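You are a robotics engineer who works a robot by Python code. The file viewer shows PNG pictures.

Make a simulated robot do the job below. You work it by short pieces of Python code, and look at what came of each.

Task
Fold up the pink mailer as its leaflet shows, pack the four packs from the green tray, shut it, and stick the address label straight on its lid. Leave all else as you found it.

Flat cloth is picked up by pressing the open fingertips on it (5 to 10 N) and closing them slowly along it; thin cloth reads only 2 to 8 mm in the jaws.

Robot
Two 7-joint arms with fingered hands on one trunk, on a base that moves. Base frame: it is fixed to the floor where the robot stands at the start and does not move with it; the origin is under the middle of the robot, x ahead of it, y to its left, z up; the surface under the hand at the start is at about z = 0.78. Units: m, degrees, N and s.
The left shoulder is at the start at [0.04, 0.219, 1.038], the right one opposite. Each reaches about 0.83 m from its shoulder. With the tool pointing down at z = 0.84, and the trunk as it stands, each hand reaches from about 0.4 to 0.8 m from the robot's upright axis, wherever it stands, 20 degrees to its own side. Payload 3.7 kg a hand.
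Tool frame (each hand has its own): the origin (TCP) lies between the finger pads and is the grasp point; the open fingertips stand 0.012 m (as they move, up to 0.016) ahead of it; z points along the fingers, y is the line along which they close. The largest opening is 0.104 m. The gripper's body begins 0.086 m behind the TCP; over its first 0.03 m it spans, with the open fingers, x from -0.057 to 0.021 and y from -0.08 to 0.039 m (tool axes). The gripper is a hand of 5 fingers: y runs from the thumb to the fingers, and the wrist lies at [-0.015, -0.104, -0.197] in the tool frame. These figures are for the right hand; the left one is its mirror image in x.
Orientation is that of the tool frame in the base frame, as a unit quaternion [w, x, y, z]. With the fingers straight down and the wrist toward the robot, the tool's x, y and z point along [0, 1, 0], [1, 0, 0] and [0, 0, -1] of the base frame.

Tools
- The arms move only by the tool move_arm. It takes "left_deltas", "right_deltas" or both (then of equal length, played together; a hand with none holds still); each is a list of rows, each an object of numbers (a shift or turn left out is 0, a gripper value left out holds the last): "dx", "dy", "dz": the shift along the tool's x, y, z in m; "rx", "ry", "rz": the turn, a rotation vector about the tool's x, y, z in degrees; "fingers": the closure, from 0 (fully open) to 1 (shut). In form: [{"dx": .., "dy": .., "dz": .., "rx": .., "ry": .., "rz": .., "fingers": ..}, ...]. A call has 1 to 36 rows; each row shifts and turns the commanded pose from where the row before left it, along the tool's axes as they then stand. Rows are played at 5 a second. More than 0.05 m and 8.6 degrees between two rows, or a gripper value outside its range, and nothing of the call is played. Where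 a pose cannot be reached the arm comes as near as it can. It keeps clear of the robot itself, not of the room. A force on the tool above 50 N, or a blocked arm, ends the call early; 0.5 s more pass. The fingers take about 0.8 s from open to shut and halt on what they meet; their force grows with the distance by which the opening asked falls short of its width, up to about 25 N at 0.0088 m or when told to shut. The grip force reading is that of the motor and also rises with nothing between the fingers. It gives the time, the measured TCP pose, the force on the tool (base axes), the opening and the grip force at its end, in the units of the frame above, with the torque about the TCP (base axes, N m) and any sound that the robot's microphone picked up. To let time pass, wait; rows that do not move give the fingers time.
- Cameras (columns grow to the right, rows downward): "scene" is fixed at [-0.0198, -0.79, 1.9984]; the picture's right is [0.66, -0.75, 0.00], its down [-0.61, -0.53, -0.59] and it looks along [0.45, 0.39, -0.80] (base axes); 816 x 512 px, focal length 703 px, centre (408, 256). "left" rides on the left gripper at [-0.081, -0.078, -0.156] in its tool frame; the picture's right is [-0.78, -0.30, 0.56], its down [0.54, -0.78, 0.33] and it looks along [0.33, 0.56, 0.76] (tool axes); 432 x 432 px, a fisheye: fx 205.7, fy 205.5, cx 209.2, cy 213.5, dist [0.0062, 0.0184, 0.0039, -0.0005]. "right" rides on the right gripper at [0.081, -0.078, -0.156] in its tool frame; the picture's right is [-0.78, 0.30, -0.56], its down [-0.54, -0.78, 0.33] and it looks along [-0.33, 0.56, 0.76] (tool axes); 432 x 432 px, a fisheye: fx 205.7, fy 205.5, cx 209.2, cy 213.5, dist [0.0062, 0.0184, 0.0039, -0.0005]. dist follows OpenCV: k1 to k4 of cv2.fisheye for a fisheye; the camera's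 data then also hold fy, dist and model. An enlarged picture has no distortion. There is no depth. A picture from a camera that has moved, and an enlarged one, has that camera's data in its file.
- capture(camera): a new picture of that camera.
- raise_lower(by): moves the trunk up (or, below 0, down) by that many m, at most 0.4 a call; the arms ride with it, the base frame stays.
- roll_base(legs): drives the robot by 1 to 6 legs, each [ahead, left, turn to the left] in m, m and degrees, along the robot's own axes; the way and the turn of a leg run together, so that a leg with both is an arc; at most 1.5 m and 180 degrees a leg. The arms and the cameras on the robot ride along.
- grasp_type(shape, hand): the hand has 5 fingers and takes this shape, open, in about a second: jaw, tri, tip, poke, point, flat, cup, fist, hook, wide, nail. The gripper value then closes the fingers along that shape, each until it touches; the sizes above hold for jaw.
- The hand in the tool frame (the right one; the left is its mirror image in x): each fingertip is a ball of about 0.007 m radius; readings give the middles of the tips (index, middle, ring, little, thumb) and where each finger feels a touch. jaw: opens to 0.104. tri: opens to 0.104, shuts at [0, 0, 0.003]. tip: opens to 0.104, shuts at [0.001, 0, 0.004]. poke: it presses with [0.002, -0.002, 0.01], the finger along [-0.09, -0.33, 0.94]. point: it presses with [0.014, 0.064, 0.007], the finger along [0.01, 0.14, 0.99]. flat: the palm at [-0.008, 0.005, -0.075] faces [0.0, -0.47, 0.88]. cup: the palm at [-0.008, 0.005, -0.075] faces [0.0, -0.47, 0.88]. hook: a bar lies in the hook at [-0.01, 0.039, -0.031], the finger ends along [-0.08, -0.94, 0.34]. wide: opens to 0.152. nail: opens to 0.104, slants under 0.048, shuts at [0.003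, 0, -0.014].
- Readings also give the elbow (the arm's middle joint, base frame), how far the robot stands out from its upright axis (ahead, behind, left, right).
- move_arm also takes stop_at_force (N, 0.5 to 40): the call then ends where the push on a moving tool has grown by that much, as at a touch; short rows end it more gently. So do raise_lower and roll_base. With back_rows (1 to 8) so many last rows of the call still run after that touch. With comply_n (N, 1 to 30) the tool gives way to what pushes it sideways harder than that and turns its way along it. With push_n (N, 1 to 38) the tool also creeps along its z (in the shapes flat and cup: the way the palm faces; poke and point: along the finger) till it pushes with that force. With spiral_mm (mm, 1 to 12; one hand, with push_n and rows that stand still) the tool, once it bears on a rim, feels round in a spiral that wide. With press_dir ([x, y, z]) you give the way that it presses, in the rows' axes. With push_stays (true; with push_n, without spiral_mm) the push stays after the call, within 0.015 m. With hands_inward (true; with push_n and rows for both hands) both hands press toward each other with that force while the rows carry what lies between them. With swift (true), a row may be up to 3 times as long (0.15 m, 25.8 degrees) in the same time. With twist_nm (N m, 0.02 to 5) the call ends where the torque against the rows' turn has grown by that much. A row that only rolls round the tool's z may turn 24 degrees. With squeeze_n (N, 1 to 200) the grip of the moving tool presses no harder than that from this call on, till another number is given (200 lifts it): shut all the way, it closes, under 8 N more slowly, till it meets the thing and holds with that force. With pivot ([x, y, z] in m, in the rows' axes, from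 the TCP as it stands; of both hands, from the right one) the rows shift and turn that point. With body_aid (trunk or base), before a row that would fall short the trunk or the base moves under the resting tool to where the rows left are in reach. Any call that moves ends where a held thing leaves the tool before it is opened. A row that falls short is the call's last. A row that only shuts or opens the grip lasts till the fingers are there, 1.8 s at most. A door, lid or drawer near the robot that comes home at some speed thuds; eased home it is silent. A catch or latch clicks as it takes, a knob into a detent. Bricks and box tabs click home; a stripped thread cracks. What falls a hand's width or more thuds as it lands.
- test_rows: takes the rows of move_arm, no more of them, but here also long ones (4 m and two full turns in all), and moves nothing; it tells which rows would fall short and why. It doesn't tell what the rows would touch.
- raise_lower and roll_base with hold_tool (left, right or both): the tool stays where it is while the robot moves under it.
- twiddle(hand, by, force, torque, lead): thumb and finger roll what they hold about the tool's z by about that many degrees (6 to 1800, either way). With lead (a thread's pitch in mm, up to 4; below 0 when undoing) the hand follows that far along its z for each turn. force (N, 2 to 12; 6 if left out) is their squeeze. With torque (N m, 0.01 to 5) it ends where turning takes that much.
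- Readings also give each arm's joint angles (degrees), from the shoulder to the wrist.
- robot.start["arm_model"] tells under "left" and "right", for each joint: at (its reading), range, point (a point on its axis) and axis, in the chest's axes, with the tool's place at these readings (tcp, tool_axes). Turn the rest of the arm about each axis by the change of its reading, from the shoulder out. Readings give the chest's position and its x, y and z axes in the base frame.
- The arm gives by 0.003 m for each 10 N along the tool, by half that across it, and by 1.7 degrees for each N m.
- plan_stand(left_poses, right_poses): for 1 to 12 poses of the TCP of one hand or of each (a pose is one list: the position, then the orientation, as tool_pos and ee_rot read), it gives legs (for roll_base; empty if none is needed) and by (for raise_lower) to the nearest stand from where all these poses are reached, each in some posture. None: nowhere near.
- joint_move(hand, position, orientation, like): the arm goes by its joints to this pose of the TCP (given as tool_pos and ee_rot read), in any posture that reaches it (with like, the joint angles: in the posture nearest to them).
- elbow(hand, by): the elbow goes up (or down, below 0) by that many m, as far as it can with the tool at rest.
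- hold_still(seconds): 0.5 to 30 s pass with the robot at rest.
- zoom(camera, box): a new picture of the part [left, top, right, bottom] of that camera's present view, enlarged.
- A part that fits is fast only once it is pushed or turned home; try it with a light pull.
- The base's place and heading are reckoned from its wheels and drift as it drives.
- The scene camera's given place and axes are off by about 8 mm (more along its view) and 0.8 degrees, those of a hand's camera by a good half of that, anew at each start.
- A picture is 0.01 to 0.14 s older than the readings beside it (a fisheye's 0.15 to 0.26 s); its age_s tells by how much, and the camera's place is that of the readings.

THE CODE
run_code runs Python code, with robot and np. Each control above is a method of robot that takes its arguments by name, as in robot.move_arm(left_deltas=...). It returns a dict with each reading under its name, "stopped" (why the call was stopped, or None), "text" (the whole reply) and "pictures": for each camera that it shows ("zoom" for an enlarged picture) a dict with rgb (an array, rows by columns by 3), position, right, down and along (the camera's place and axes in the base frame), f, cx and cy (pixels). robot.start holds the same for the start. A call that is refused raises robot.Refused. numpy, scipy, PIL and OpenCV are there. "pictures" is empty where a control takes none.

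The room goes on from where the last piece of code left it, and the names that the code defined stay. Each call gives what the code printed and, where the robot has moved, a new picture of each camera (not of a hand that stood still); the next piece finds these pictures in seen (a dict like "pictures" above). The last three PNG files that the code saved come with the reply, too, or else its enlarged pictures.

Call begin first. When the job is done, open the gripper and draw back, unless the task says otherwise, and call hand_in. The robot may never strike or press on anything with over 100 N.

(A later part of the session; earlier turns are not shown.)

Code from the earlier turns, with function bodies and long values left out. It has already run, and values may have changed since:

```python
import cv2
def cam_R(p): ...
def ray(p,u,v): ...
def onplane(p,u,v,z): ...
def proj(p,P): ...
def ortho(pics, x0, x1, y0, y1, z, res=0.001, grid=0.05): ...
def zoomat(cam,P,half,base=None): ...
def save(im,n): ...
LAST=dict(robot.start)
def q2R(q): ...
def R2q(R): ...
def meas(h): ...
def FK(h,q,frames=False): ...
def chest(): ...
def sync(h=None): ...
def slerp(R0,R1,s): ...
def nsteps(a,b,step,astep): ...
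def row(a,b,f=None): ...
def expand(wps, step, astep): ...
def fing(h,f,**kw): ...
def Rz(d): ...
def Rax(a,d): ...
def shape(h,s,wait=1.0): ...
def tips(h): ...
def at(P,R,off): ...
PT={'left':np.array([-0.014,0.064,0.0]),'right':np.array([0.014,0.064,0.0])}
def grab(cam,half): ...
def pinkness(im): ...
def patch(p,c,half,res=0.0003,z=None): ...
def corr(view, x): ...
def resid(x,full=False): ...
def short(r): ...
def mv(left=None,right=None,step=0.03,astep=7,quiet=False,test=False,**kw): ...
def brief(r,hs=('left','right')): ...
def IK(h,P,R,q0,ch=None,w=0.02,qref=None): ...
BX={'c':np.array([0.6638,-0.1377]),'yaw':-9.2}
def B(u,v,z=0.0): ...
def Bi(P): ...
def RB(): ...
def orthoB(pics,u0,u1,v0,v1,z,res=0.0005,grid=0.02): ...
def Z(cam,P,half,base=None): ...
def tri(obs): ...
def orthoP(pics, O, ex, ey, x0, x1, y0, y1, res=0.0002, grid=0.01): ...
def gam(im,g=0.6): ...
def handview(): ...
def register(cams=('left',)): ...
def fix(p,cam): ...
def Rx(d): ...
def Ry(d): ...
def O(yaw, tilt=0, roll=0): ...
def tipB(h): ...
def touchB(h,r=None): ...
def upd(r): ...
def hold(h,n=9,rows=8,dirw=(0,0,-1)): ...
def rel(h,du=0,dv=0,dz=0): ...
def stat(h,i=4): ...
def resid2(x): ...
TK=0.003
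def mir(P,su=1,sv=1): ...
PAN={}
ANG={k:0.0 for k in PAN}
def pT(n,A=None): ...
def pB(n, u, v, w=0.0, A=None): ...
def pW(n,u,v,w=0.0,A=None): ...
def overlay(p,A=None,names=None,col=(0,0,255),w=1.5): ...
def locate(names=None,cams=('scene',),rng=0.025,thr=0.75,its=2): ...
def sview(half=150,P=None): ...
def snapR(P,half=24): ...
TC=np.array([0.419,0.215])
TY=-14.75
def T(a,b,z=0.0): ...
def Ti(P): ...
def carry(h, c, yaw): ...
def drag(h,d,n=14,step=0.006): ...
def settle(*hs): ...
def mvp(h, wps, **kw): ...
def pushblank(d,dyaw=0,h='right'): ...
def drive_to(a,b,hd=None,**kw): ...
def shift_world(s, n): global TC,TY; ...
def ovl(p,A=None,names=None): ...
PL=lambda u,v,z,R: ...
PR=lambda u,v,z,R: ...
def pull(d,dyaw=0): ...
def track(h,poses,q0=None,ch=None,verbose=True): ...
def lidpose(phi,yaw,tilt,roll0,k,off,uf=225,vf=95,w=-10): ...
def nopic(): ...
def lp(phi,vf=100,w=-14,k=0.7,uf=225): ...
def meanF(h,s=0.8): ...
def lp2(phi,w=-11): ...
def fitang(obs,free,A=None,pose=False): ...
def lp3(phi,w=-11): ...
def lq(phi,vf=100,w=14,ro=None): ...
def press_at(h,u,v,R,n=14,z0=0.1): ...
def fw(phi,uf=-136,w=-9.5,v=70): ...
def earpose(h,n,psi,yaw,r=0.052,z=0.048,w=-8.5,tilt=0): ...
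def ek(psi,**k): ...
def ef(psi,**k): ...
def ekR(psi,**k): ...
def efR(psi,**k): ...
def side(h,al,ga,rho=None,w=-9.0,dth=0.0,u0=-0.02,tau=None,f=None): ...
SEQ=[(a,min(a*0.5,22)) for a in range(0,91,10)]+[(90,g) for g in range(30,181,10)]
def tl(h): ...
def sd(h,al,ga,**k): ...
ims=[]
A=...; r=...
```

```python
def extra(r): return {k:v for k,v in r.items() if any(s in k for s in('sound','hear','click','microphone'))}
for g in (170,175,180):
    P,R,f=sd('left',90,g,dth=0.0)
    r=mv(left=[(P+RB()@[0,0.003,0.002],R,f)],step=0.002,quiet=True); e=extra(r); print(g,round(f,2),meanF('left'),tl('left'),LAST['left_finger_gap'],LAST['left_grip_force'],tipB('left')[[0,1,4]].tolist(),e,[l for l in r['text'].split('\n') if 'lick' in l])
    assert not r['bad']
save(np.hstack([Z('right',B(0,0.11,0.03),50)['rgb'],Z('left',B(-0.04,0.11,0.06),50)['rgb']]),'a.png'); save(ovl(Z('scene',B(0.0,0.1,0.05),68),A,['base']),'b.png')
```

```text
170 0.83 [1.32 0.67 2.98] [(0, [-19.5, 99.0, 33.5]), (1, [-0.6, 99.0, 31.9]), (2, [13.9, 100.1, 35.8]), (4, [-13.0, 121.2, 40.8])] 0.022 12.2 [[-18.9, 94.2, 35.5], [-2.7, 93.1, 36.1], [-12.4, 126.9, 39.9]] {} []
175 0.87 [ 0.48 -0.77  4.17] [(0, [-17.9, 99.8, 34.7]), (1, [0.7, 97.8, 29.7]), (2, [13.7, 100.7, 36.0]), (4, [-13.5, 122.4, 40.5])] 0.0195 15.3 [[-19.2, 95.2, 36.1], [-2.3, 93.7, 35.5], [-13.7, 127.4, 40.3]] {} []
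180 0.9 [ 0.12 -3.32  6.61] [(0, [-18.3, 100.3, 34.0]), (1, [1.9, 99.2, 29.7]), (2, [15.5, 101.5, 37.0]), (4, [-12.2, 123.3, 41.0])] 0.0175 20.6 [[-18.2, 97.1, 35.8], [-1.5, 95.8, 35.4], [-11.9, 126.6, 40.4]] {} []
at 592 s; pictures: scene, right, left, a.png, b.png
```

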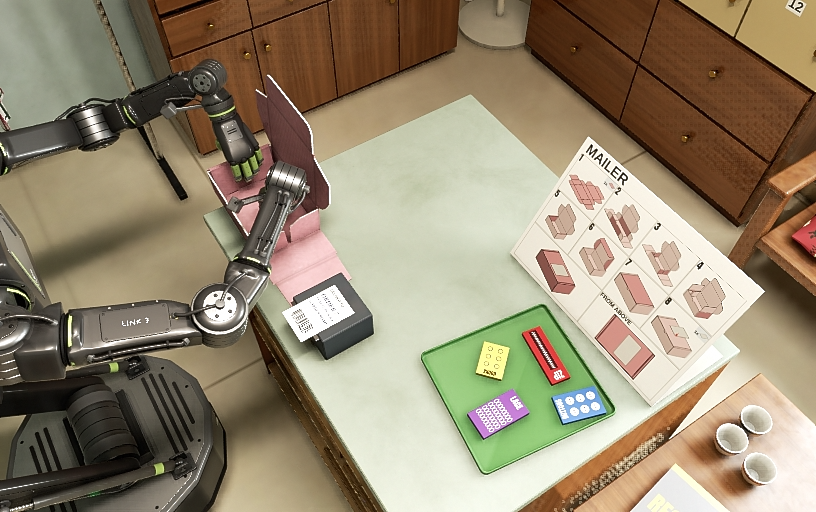

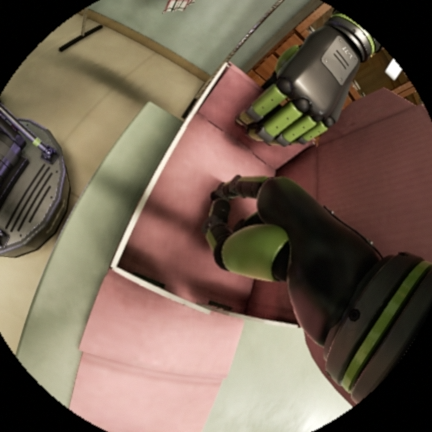

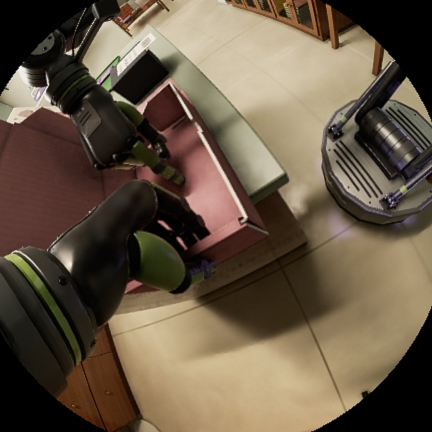

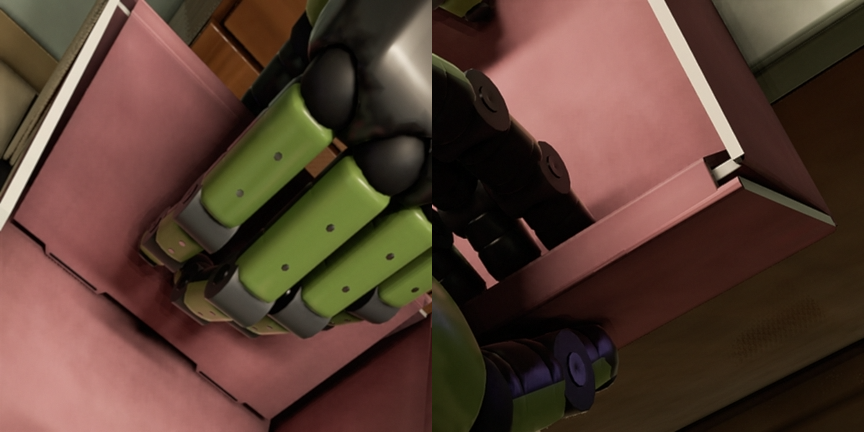

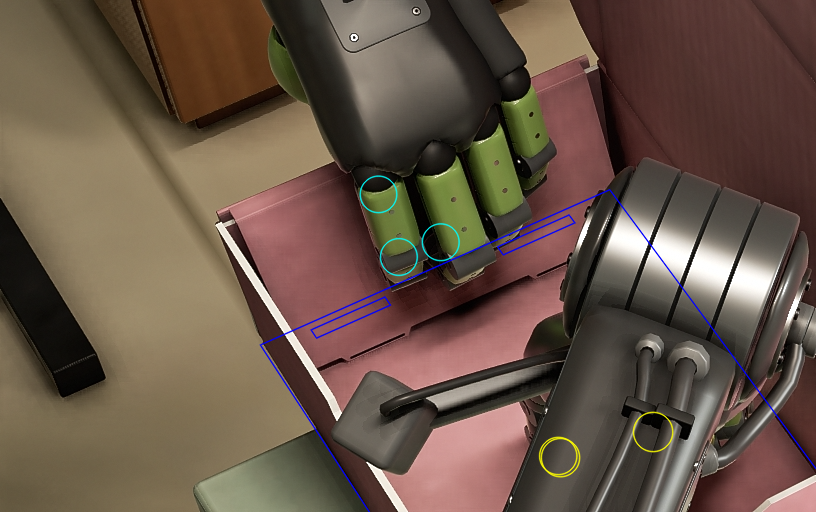

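```python
def rep(h,r):
    e=extra(r); print(meanF(h),tl(h),LAST[h+'_finger_gap'],LAST[h+'_grip_force'],tipB(h)[[0,1,4]].tolist(),e)
r=mv(left=[rel('left',0,-0.001,0.003)+(1.0,),(None,None),(None,None),(None,None)],step=0.001,quiet=True); print([k for k in r if not k.startswith(('left_','right_'))]); rep('left',r)
save(np.hstack([Z('right',B(0,0.11,0.03),50)['rgb'],Z('right',B(-0.04,0.1,0.005),20)['rgb']]),'a.png'); save(ovl(Z('scene',B(0.0,0.1,0.05),68),A,['base']),'b.png')
```

```text
['stopped', 'text', 't', "left joints allow a turn about the tool's z of", 'trunk travel left (down, up)', 'robot x, y, heading', 'stands out', 'chest position', 'chest axes', 'pictures', 'bad']
[ 1.82  1.78 -0.09] [(0, [-17.8, 105.2, 35.7]), (1, [-0.2, 105.3, 35.2]), (2, [15.7, 105.0, 38.9]), (4, [-11.4, 120.8, 41.4])] 0.0156 25.1 [[-17.1, 100.9, 35.6], [-1.0, 99.6, 36.8], [-12.1, 126.0, 41.6]] {}
at 596 s; pictures: scene, right, left, a.png, b.png
```

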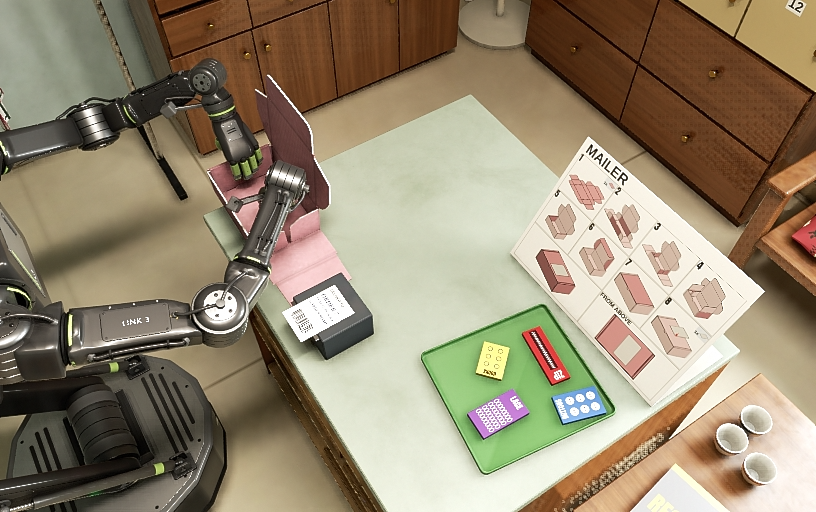

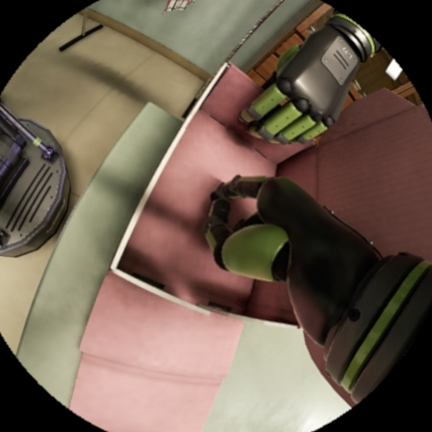

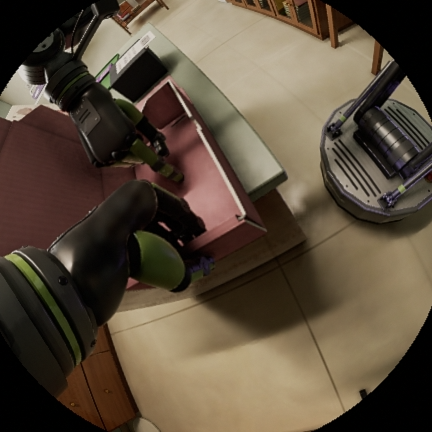

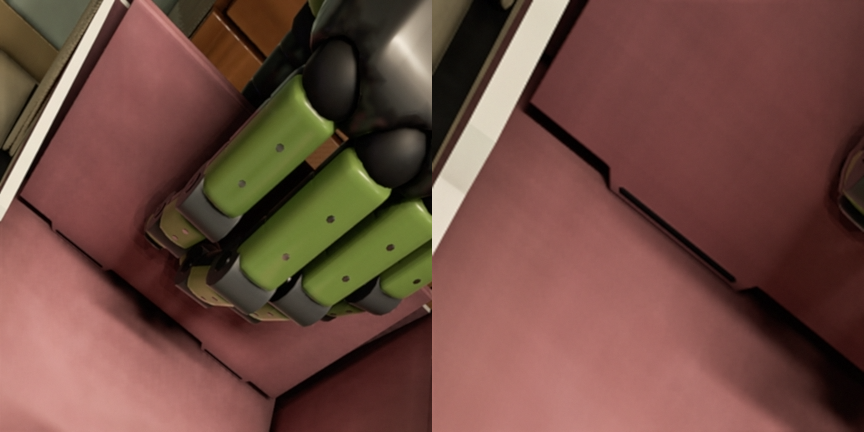

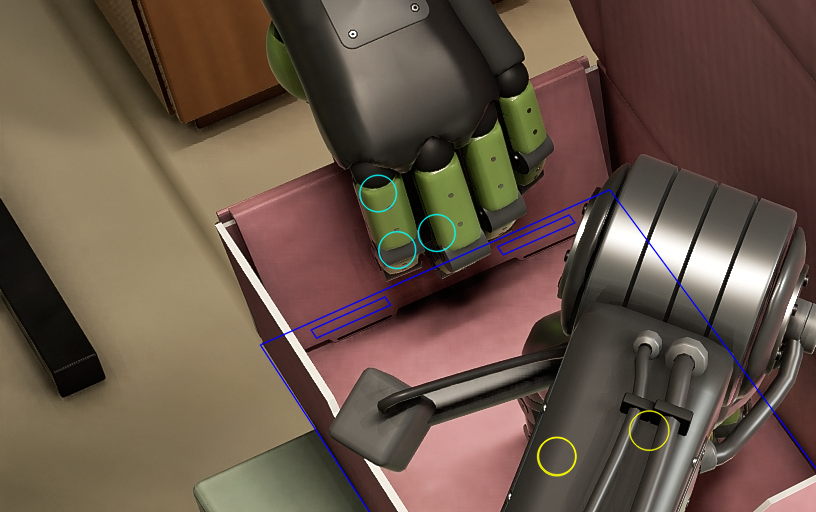

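```python
for k in range(3):
    r=mv(left=[rel('left',0,0.0007,0.0015),(None,None),(None,None)],step=0.001,quiet=True); print([k for k in r if not k.startswith(('left_','right_','left j','trunk','robot','stands','chest','pic','bad','t','stopped'))]); rep('left',r)
    if LAST['left_finger_gap']<0.0115 or LAST['left_mean force'][2]<-5: break
save(np.hstack([Z('right',B(0,0.11,0.03),50)['rgb'],Z('right',B(-0.04,0.1,0.005),20)['rgb']]),'a.png'); save(ovl(Z('scene',B(0.0,0.1,0.05),68),A,['base']),'b.png')
```

```text
[]
[0.64 4.35 0.09] [(0, [-19.6, 112.9, 37.6]), (1, [-3.5, 112.3, 38.7]), (2, [13.4, 112.3, 40.9]), (4, [-14.0, 121.9, 41.5])] 0.0097 25.6 [[-20.2, 108.2, 37.5], [-4.4, 107.1, 38.3], [-14.0, 126.7, 42.2]] {}
at 598 s; pictures: scene, right, left, a.png, b.png
```

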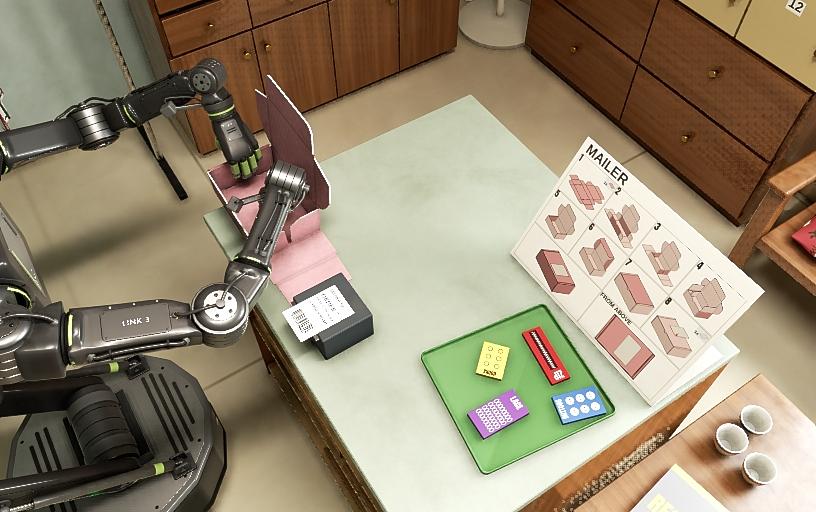

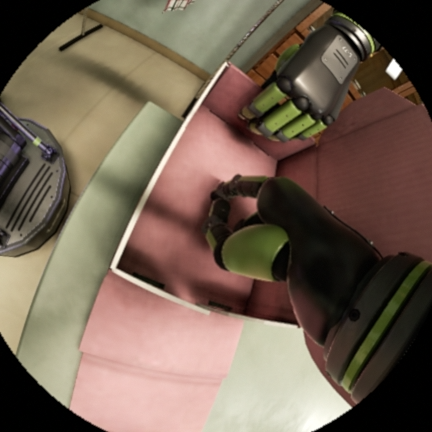

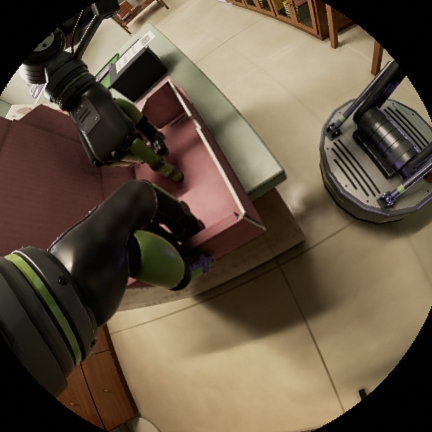

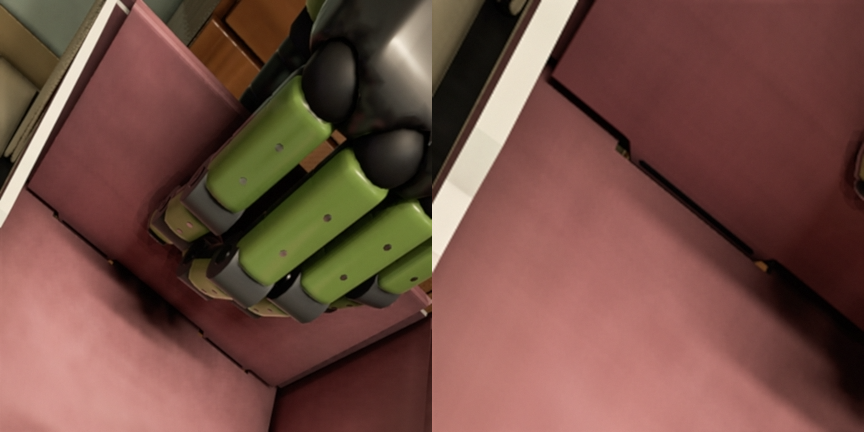

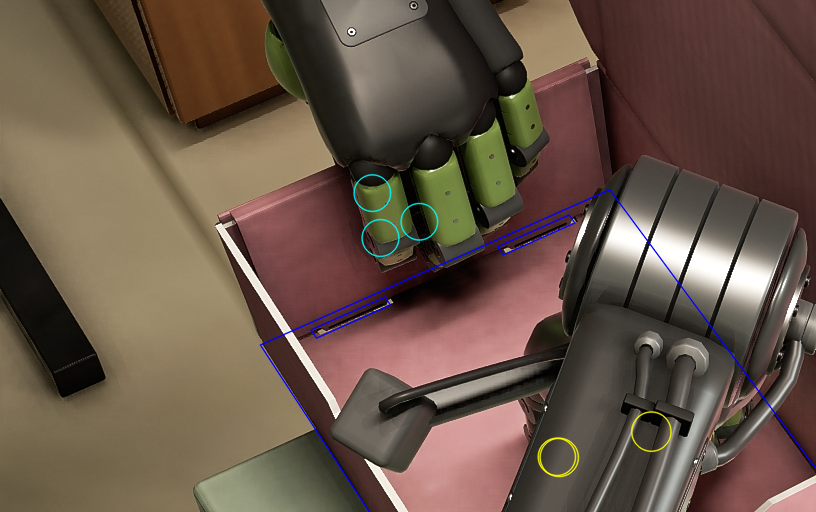

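```python
print(r['text'][-700:])
r=mv(left=[rel('left',0,0.001,-0.004),(None,None),(None,None)],step=0.001,quiet=True); print([k for k in r if not k.startswith(('left_','right_'))]); rep('left',r)
im1=Z('right',B(-0.04,0.108,0.005),20)['rgb']
r=mv(left=[rel('left',0,0,0.001)+(0.9,),(None,None,0.85),(None,None,0.8),(None,None,0.7),(None,None,0.6)],quiet=True); print([k for k in r if not k.startswith(('left_','right_'))]); rep('left',r)
save(np.hstack([im1,Z('right',B(-0.04,0.108,0.005),20)['rgb'],Z('right',B(0,0.11,0.03),50)['rgb']]),'a.png'); save(ovl(Z('scene',B(0.0,0.1,0.05),68),A,['base']),'b.png')
```

```text
nger_gap: 0.0961
right_grip_force: 0.1
right_shape: point
right_fingertips: [[0.0147, 0.0614, -0.0003], [-0.0098, -0.0075, -0.0568], [-0.0247, -0.0101, -0.0637], [-0.0368, -0.0102, -0.0665], [0.0183, 0.0303, -0.0277]]
right_touch: [[0.0129, 0.0683, 0.0044], -, -, -, -]
right_joint angles: [76.9, 19.5, -73.8, 66.2, 93.0, -73.7, -42.3]
right_elbow: [0.2298, -0.1539, 0.9865]
left joints allow a turn about the tool's z of: [60.0, -110.0]
trunk travel left (down, up): [-0.288, 0.184]
robot x, y, heading: [-0.0227, 0.2271, -14.9]
stands out: [0.62, 0.404, 0.408, 0.382]
chest position: [-0.019, 0.228, 1.0504]
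chest axes: [[0.9669, -0.2551, -0.0012], [0.2551, 0.9669, -0.0006], [0.0014, 0.0003, 1.0]]
['stopped', 'text', 't', "left joints allow a turn about the tool's z of", 'trunk travel left (down, up)', 'robot x, y, heading', 'stands out', 'chest position', 'chest axes', 'pictures', 'bad']
[0.57 2.76 2.96] [(0, [-19.5, 112.3, 37.0]), (1, [-3.4, 112.5, 38.2]), (2, [13.4, 112.5, 40.5]), (4, [-13.7, 121.9, 41.1])] 0.0097 25.0 [[-20.1, 108.3, 37.2], [-4.3, 107.2, 38.0], [-13.8, 126.5, 40.8]] {}
['stopped', 'text', 't', "left joints allow a turn about the tool's z of", 'trunk travel left (down, up)', 'robot x, y, heading', 'stands out', 'chest position', 'chest axes', 'heard', 'pictures', 'bad']
[-0.05  0.05 -0.25] [] 0.0417 0.0 [[-18.4, 89.3, 31.5], [-1.9, 88.3, 31.0], [-11.6, 143.8, 41.6]] {'heard': 'click, click'}
at 604 s; pictures: scene, left, a.png, b.png
```

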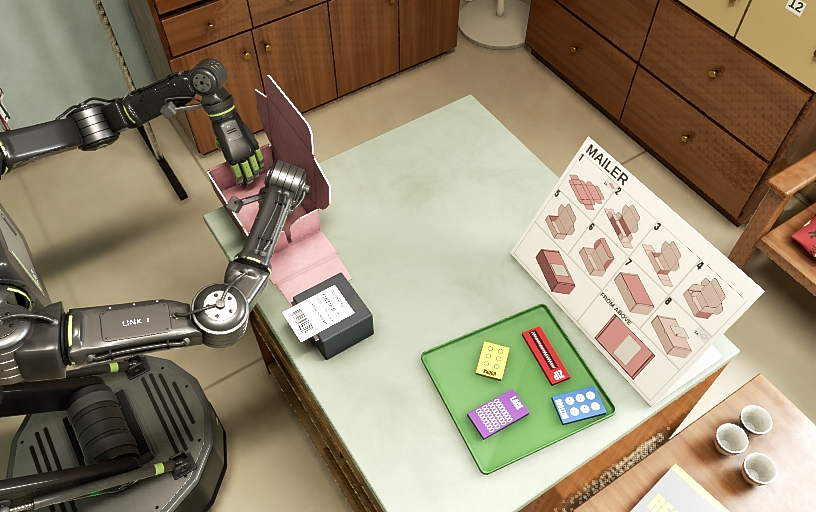

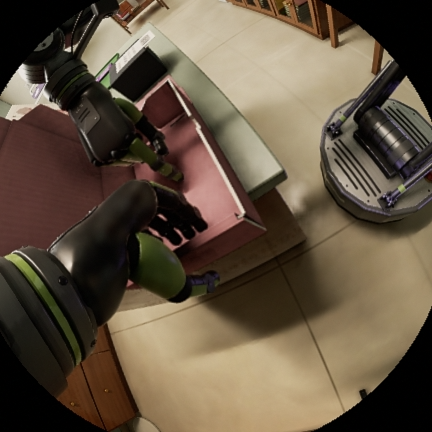

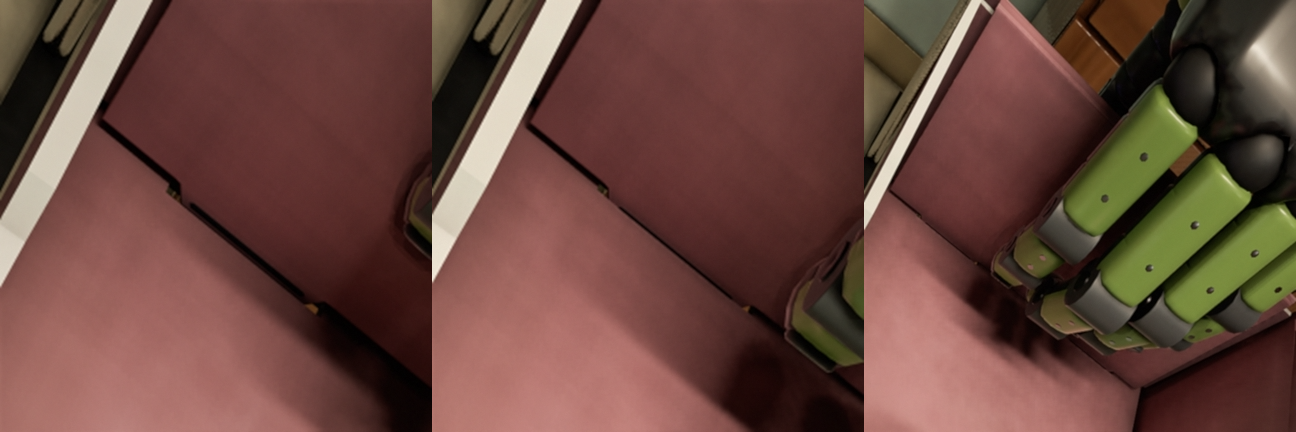

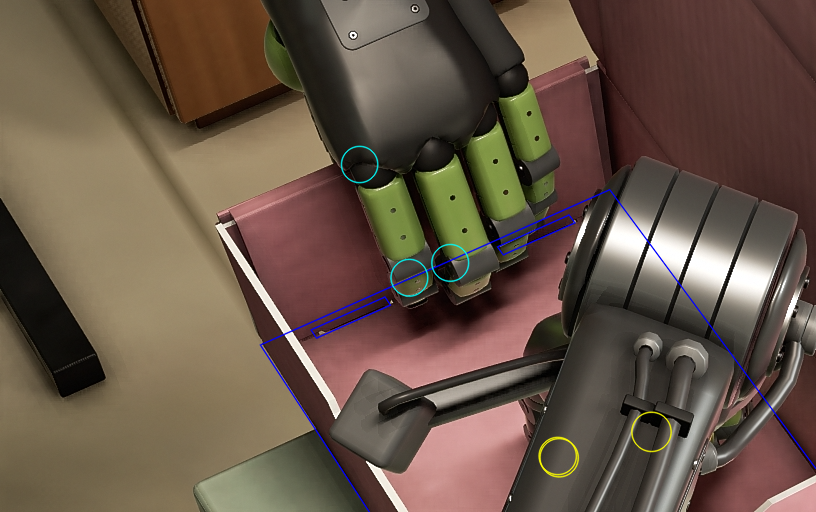

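```python
ANG.update(SL=90,rL=90,IL=90,eFL=90,eKL=90)
settle('left')
r=mv(left=[(None,None,0.8),(None,None,1.0),(None,None),(None,None),(None,None)],squeeze_n=8,quiet=True); rep('left',r)
mv(right=[rel('right',0,0,0.03),rel('right',0,-0.005,0.13),PR(-0.10,-0.16,0.17,O(40,0))],step=0.02,quiet=True); settle('right','left'); rep('left',r)
a0,b0=Ti(BX['c']); print(a0,b0)
tgt=T(0.035,b0+0.002)
r=mv(left=[carry('left',tgt,TY)],step=0.008); rep('left',r)
BX['c']=tgt[:2]; BX['yaw']=TY
r=mv(left=[(None,None,0.8),(None,None,0.6)],squeeze_n=200,quiet=True)
mv(left=[rel('left',0,0.005,0.09),(B(-0.05,0.2,0.16),O(-60,0))],step=0.015,quiet=True)
shape('left','point',0); shape('right','flat',0)
drive_to(-0.515,0.095)
mv(left=[(B(-0.12,0.17,0.15),O(-40,0))],right=[(B(-0.16,-0.2,0.15),O(35,0))],quiet=True); settle('left','right')
pL=Z('left',B(0,0.0,0.03),80); pR=Z('right',B(0,-0.05,0.03),90); pS=Z('scene',B(0,-0.03,0.04),100)
save(np.hstack([ovl(pL),ovl(pR)]),'a.png'); save(ovl(pS),'b.png')
```

```text
[-0.1  -3.39  0.04] [(0, [-18.5, 113.1, 34.6]), (1, [-2.3, 112.9, 33.4]), (2, [15.8, 113.8, 37.8]), (3, [30.6, 113.9, 50.4]), (4, [-13.3, 124.3, 39.6])] 0.0045 8.4 [[-18.5, 108.3, 33.7], [-1.4, 107.0, 33.3], [-12.0, 128.1, 38.9]] {}
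[ 0.09 -0.46  1.43] [(0, [-17.7, 114.7, 35.1]), (1, [-0.4, 114.4, 34.2]), (2, [17.0, 115.3, 37.1]), (4, [-11.8, 123.1, 38.6])] 0.004 8.5 [[-17.5, 109.3, 33.8], [-1.3, 107.6, 33.8], [-11.0, 130.0, 39.0]] {}
0.12396182359431648 0.06609174061693497
t=617.0 stop=
 l p=[0.4504, 0.2473, 0.8197] err=[-0.3, 0.2, 1.0] 0.1d F=[0.3, -0.9, 0.9] gap=0.0046 grip=8.4 q=[51, 32, -37, 100, 77, -100, -39]
  left_touch: [[-0.0063, 0.0025, 0.0041], [0.0093, 0.0016, 0.0049], [0.0276, 0.0004, 0.0022], None, [0.0002, -0.0081, 0.0026]]
[ 0.48 -0.2   1.04] [(0, [-105.7, 112.3, 35.4]), (1, [-88.8, 113.6, 36.2]), (2, [-74.2, 114.4, 38.0]), (4, [-101.5, 122.3, 40.0])] 0.0041 8.2 [[-106.0, 107.2, 35.1], [-90.2, 106.3, 35.2], [-101.2, 127.8, 40.0]] {}
base [-0.1053, 0.2397, -14.8] [-0.513  0.098] None
at 628 s; pictures: scene, right, left, a.png, b.png
```

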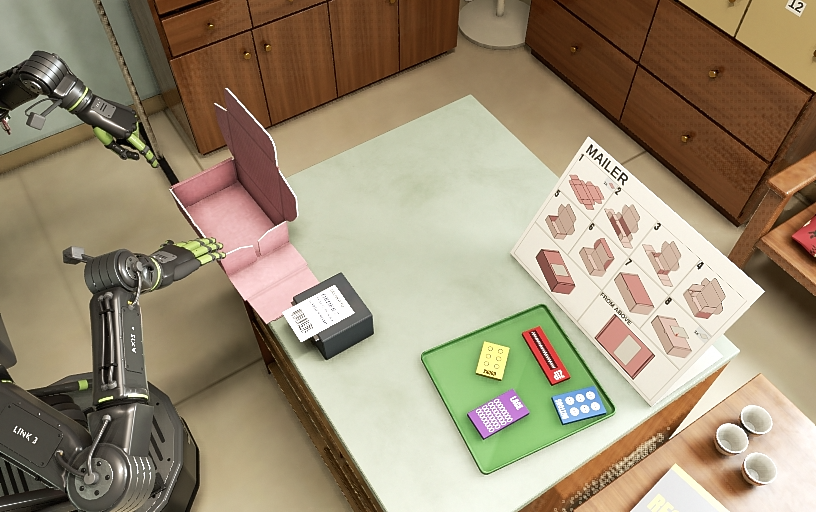

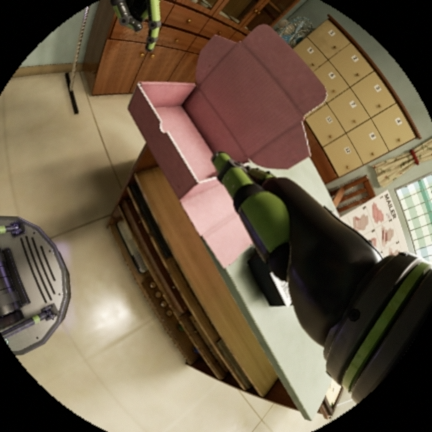

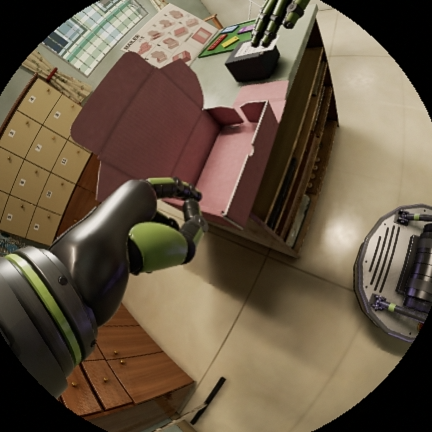

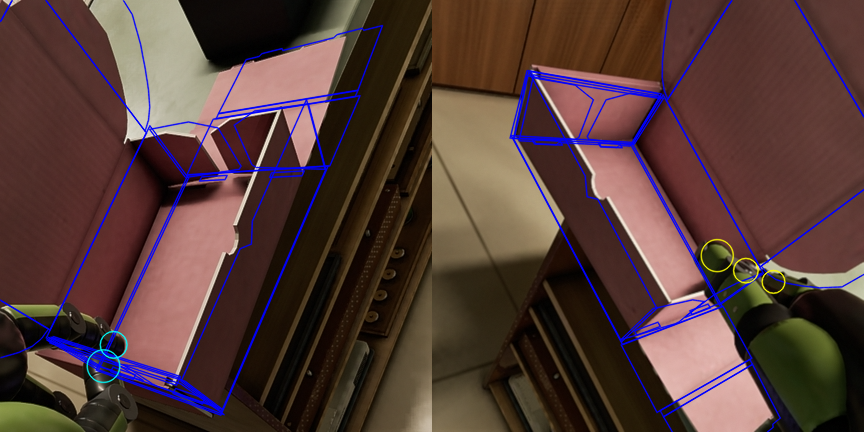

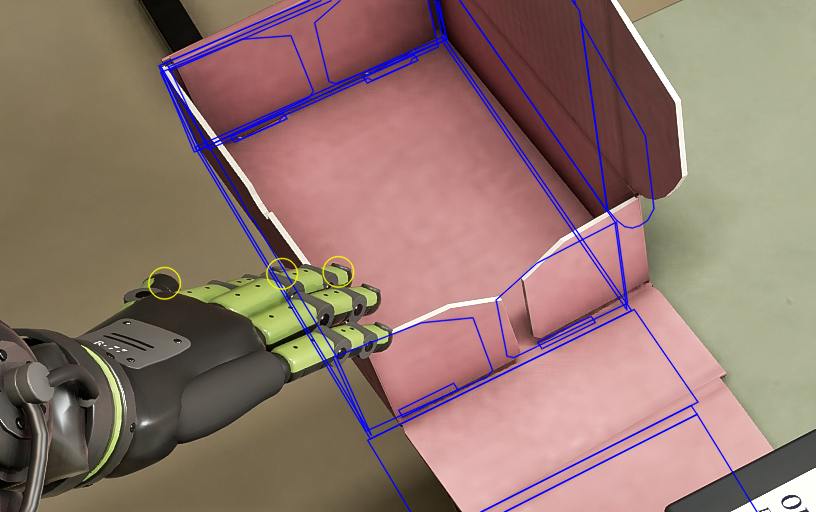

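```python
A=fitang([(pS,'SR',76,-186.5,1.5,724,375),(pS,'SR',76,-117,1.5,650,285),(pS,'SR',-76,-117,1.5,404,431),(pS,'F',-146,112.5,0,163,67),(pS,'K',146,-112.5,0,637,196),(pS,'F',-146,11,0,264,212)],['F','K'],pose=True)
s=(BX['c'].copy(),BX['yaw']); ANG.update(F=A['F'],K=A['K'])
A=fitang([(pL,'IR',-69,-263,1.5,347,37),(pL,'IR',69,-263,1.5,221,71),(pL,'F',-146,-112.5,0,280,112),(pL,'F',-146,112.5,0,177,375),(pL,'F',-146,-11,0,237,225),(pR,'F',-146,112.5,0,533-432,80),(pR,'F',-146,-112.5,0,671-432,301),(pR,'F',-146,11,0,591-432,174)],[],pose=True)
l=(BX['c'].copy(),BX['yaw']); shift_world(s,l); print(Ti(BX['c']),BX['yaw']-TY)
pS=Z('scene',B(0,-0.06,0.04),130)
save(np.hstack([ovl(pL),ovl(pR)]),'a.png'); save(ovl(pS),'b.png')
```

```text
{'F': np.float64(94.4), 'K': np.float64(85.2)} res [1.6, -1.6, 1.6, 2.1, -0.8, 3.7, 0.6, 5.4, 0.1, 0.3, -3.0, -10.2] (array([0.4365, 0.1314]), np.float64(-8.63))
{} res [4.0, -2.8, -0.6, 4.6, -1.5, -6.0, 0.3, 3.9, -1.0, -2.5, -1.1, -8.5, 3.6, 0.2, 5.3, 1.5] (array([0.4403, 0.1369]), np.float64(-9.67))
[0.03824599 0.06803823] 5.768974249652892
at 628 s; pictures: a.png, b.png
```

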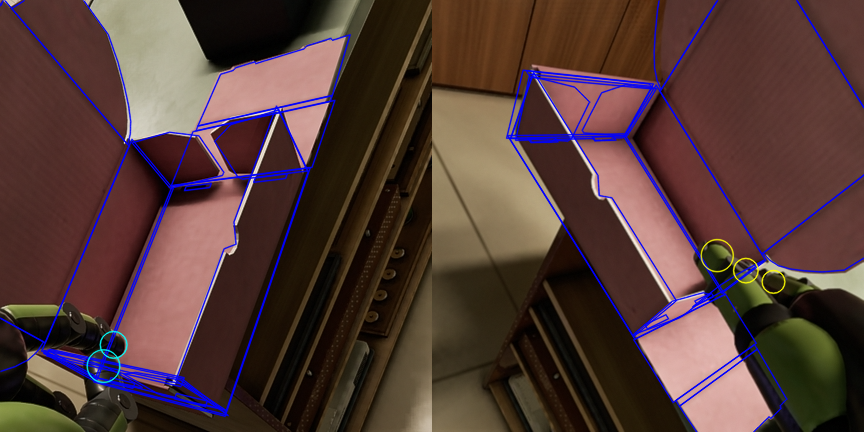

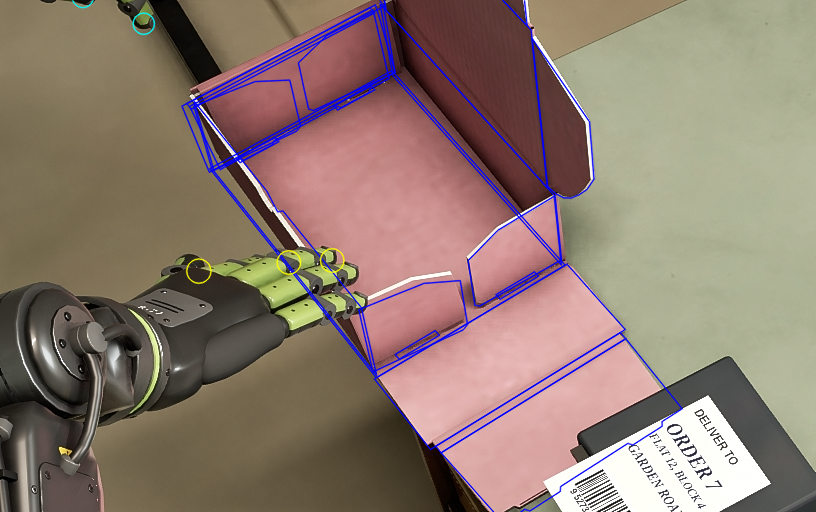

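```python
shift_world(l,s); print(TY,TC)
mv(right=[(B(-0.24,-0.26,0.13),O(25,10))],quiet=True); settle('right')
def crop(p,P,half=0.03,sz=300,draw=True,A=None,names=[]):
    im=ovl(p,A,names) if draw else p['rgb']; q=proj(p,P)[0]; d=(np.array(P)-p['position'])@p['along']; hp=half*p['f']/d
    M=np.array([[sz/(2*hp),0,sz/2-q[0]*sz/(2*hp)],[0,sz/(2*hp),sz/2-q[1]*sz/(2*hp)]])
    return cv2.warpAffine(im,M,(sz,sz),flags=cv2.INTER_CUBIC)
ims=[crop(Z('scene',P,68),P) for P in (tips('left')[0],tips('left')[4],tips('right')[1],tips('right')[4])]
save(gam(np.hstack(ims),0.7),'a.png')
pS1=Z('scene',B(-0.02,-0.13,0.03),68); pS2=Z('scene',B(0,0.09,0.04),68)
save(np.hstack([pS1['rgb'],pS2['rgb']]),'b.png')
```

```text
-14.395140459119512 [0.41639041 0.20683444]
at 630 s; pictures: scene, right, a.png, b.png
```

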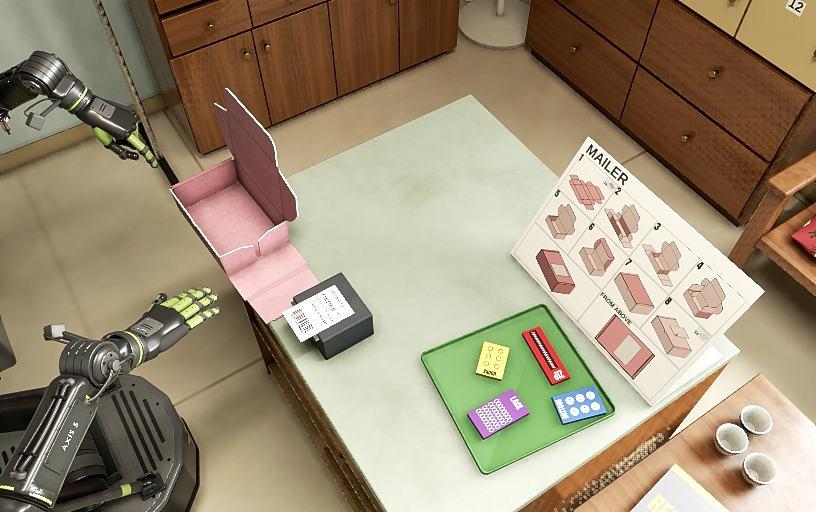

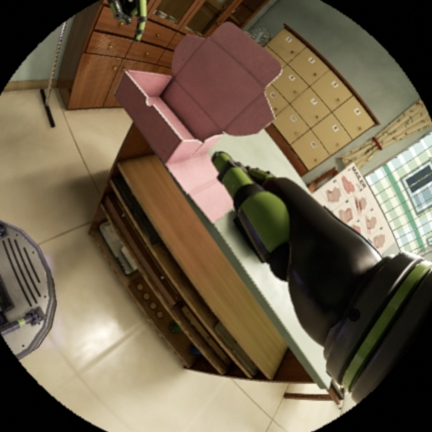

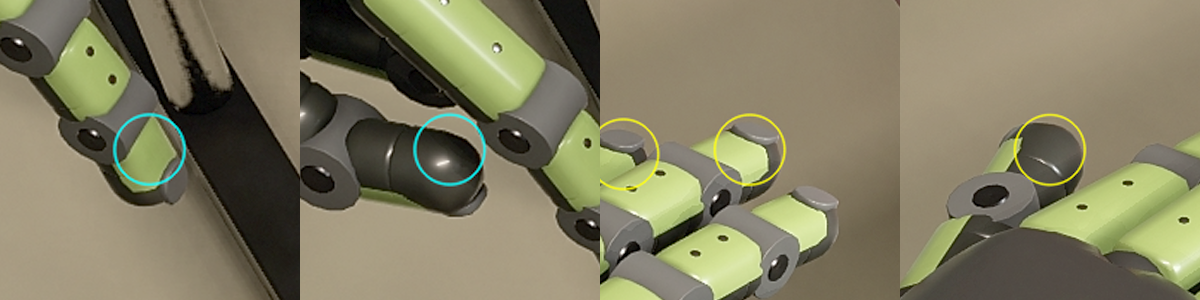

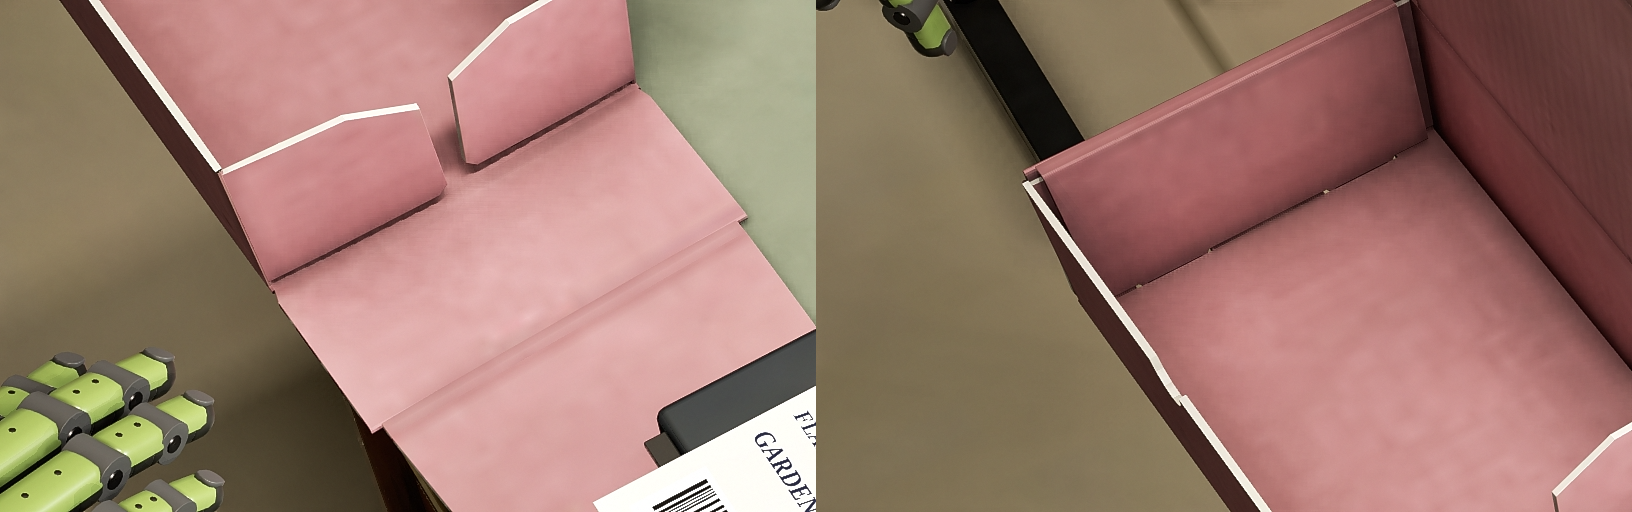

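```python
HZ=TK/2
def pT(n,A=None):
    A=ANG if A is None else A; par,hp,od,_=PAN[n]
    if par is None: return np.eye(3),np.zeros(3)
    R0,t0=pT(par,A); ax=np.cross([od[0],od[1],0],[0,0,1]); R=Rax(ax,A[n]) if A[n] else np.eye(3); h=np.array([hp[0]/1000,hp[1]/1000,HZ])
    return R0@R, R0@(h-R@h)+t0
obs=[(pS1,'SR',76,-186.5,1.5,746,216),(pS1,'SR',-76,-186.5,1.5,372,433),(pS1,'F',-146,-112.5,0,219,169),(pS1,'eFR',-127.5,-182.5,0,417,106),(pS1,'eFR',-140.5,-158,0,345,118),(pS1,'eKR',127.5,-182.5,0,451,78),(pS1,'eKR',140.5,-158,0,506,23),
(pS2,'F',-146,112.5,0,210,184),(pS2,'F',-146,-11,0,366,399),(pS2,'base',-54,107,1.5,323,287),(pS2,'base',-25,107,1.5,394,251),(pS2,'base',25,107,1.5,510,192),(pS2,'base',54,107,1.5,580,158)]
for HZ in (0.0015,0.003):
    A=fitang(obs,['F','K','eFR','eKR'],pose=True)
```

```text
{'F': np.float64(87.8), 'K': np.float64(86.4), 'eFR': np.float64(87.0), 'eKR': np.float64(89.1)} res [0.2, -1.0, -1.0, -1.1, 0.2, 0.8, 0.0, 0.1, -0.1, -0.1, -0.5, 0.1, 0.5, -0.0, -0.3, -0.4, 0.3, -0.4, 0.2, 0.5, -0.2, 0.8, 0.9, 0.4, -0.0, 0.4] (array([0.4434, 0.1338]), np.float64(-10.71))
{'F': np.float64(88.6), 'K': np.float64(86.5), 'eFR': np.float64(88.5), 'eKR': np.float64(90.0)} res [0.3, -0.6, -1.0, -0.7, -0.5, 0.5, 0.6, -0.4, 0.9, -0.5, -0.5, 0.1, 0.6, 0.1, -1.1, -1.0, -0.5, -0.9, 0.3, 0.8, -0.1, 1.1, 1.0, 0.8, 0.1, 0.7] (array([0.4432, 0.1334]), np.float64(-10.74))
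at 630 s; pictures: none, as the robot has not moved
```

```python
HZ=0.0015; A=fitang(obs,['F','K','eFR','eKR'],pose=True); ANG.update(A)
s=(BX['c'].copy(),BX['yaw']); shift_world(s,(s[0]+[0.0025,0.0025],s[1])); print(Ti(BX['c']),BX['yaw']-TY)
shape('right','point',0.5)
Rl=O(-84,-10)
mv(left=[PL(-0.01,0.1,0.14,Rl)],quiet=True)
press_at('left',-0.004,-0.005,Rl,4,0.12)
Rr=O(-8,0)
r=mvp('right',[PR(0.0,-0.2,0.13,Rr),PR(0.09,-0.203,0.1,Rr),PR(0.09,-0.203,0.018,Rr)])
r=mv(right=[rel('right',0,0,-0.018)],step=0.001,stop_at_force=1.5,quiet=True); stat('right',0)
save(ovl(Z('scene',B(0,-0.1,0.04),110)),'b.png')
```

```text
{'F': np.float64(87.8), 'K': np.float64(86.4), 'eFR': np.float64(87.0), 'eKR': np.float64(89.1)} res [0.2, -1.0, -1.0, -1.1, 0.2, 0.8, 0.0, 0.1, -0.1, -0.1, -0.5, 0.1, 0.5, -0.0, -0.3, -0.4, 0.3, -0.4, 0.2, 0.5, -0.2, 0.8, 0.9, 0.4, -0.0, 0.4] (array([0.4434, 0.1338]), np.float64(-10.71))
[0.04434374 0.06402878] 3.684814866472802
t=638.6 stop=stopped in row 8 (left hand): the force on the tool changed by as much as was asked; the commanded pose now li
 l p=[0.4611, 0.1948, 0.7994] err=[0.2, 0.5, 11.9] 0.2d F=[-0.2, 0.0, 0.7] gap=0.0954 grip=0.0 q=[66, 22, -53, 70, 77, -86, -42]
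  left_touch: [[-0.0119, 0.0674, 0.0068], None, None, None, None]
l tip [-3.3, -2.2, 9.5] F [-0.2, -0.0, 0.7] touch [(0, [-1.0, -5.8, 1.8])]
t=640.5 stop=
 l p=[0.4616, 0.1945, 0.7989] err=[0.0, 0.0, 0.0] 0.0d F=[-0.2, 1.4, 5.4] gap=0.0954 grip=0.0 q=[66, 22, -52, 70, 77, -86, -42]
  left_mean force: [0.46, 0.82, 3.26]
  left_still pressing with: 4
  left_touch: [[-0.0124, 0.068, 0.0055], None, None, None, None]
  right_mean force: [0.04, -0.05, -0.02]
t=648.0 stop=stopped in row 16 (right hand): the force on the tool changed by as much as was asked; the commanded pose now 
 r p=[0.4329, -0.072, 0.7848] err=[1.6, 0.3, 5.3] 0.5d F=[-0.7, 1.0, 1.9] gap=0.0003 grip=0.1 q=[71, 37, -75, 90, 44, -72, 59]
  left_still pressing with: 4
  left_touch: [[-0.0133, 0.0675, 0.005], None, None, None, None]
  right_touch: [[0.0129, 0.0634, 0.006], None, None, None, None]
r tip [90.3, -203.1, 6.0] F [-0.9, 0.9, 1.9] touch [(0, [90.5, -203.0, -0.0])]
at 648 s; pictures: scene, right, left, b.png
```

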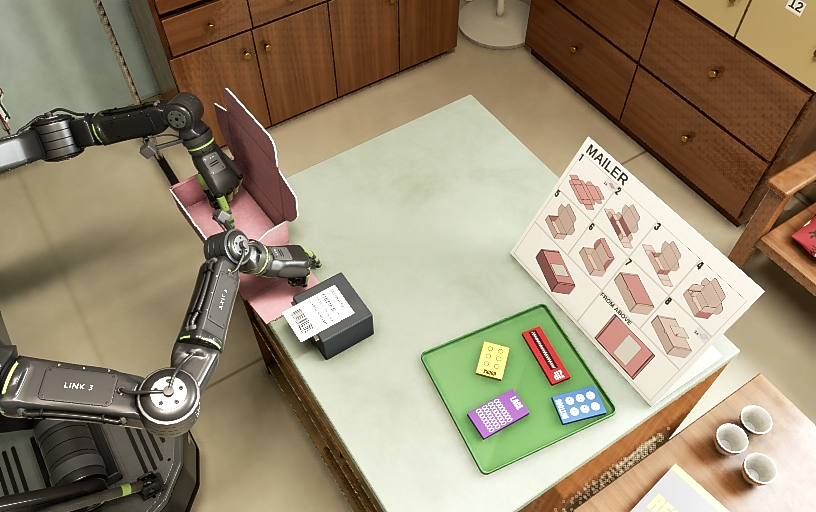

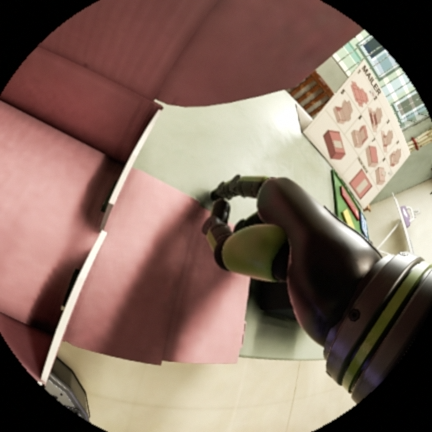

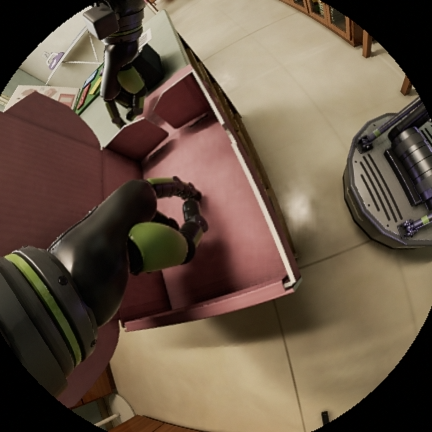

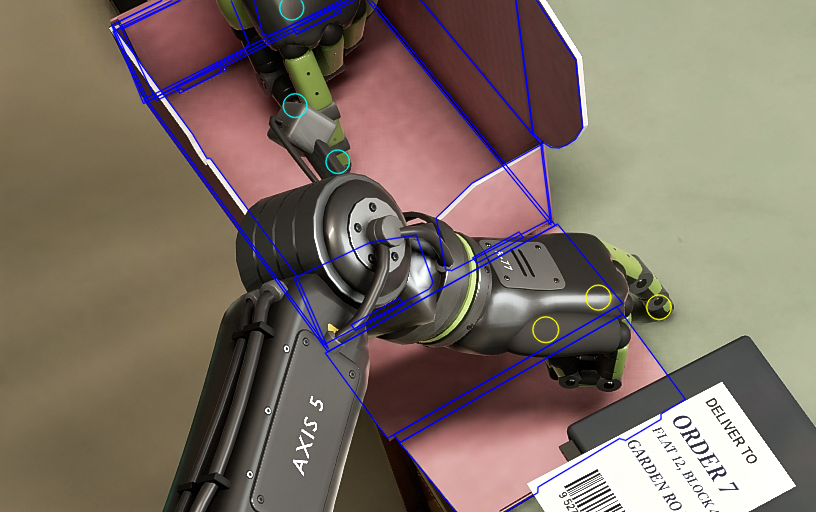

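```python
r=mv(right=[rel('right',-0.033,0.002,0)],step=0.003,stop_at_force=6,quiet=True); stat('right',0)
mv(right=[rel('right',0.006,0,0.003),rel('right',0.006,0,0.1),(at(B(-0.12,-0.25,0.14),O(10,10),PT['right']),O(10,10))],step=0.02,quiet=True); settle('right')
A=dict(ANG); BX['yaw']-=5
pS1=Z('scene',B(-0.02,-0.13,0.03),68); pS2=Z('scene',B(0,0.09,0.04),68)
save(np.hstack([ovl(pS1),ovl(pS2)]),'b.png')
```

```text
r tip [59.0, -203.0, 7.5] F [2.1, -1.1, 3.2] touch [(0, [55.9, -202.5, 2.9])]
at 655 s; pictures: scene, right, b.png
```

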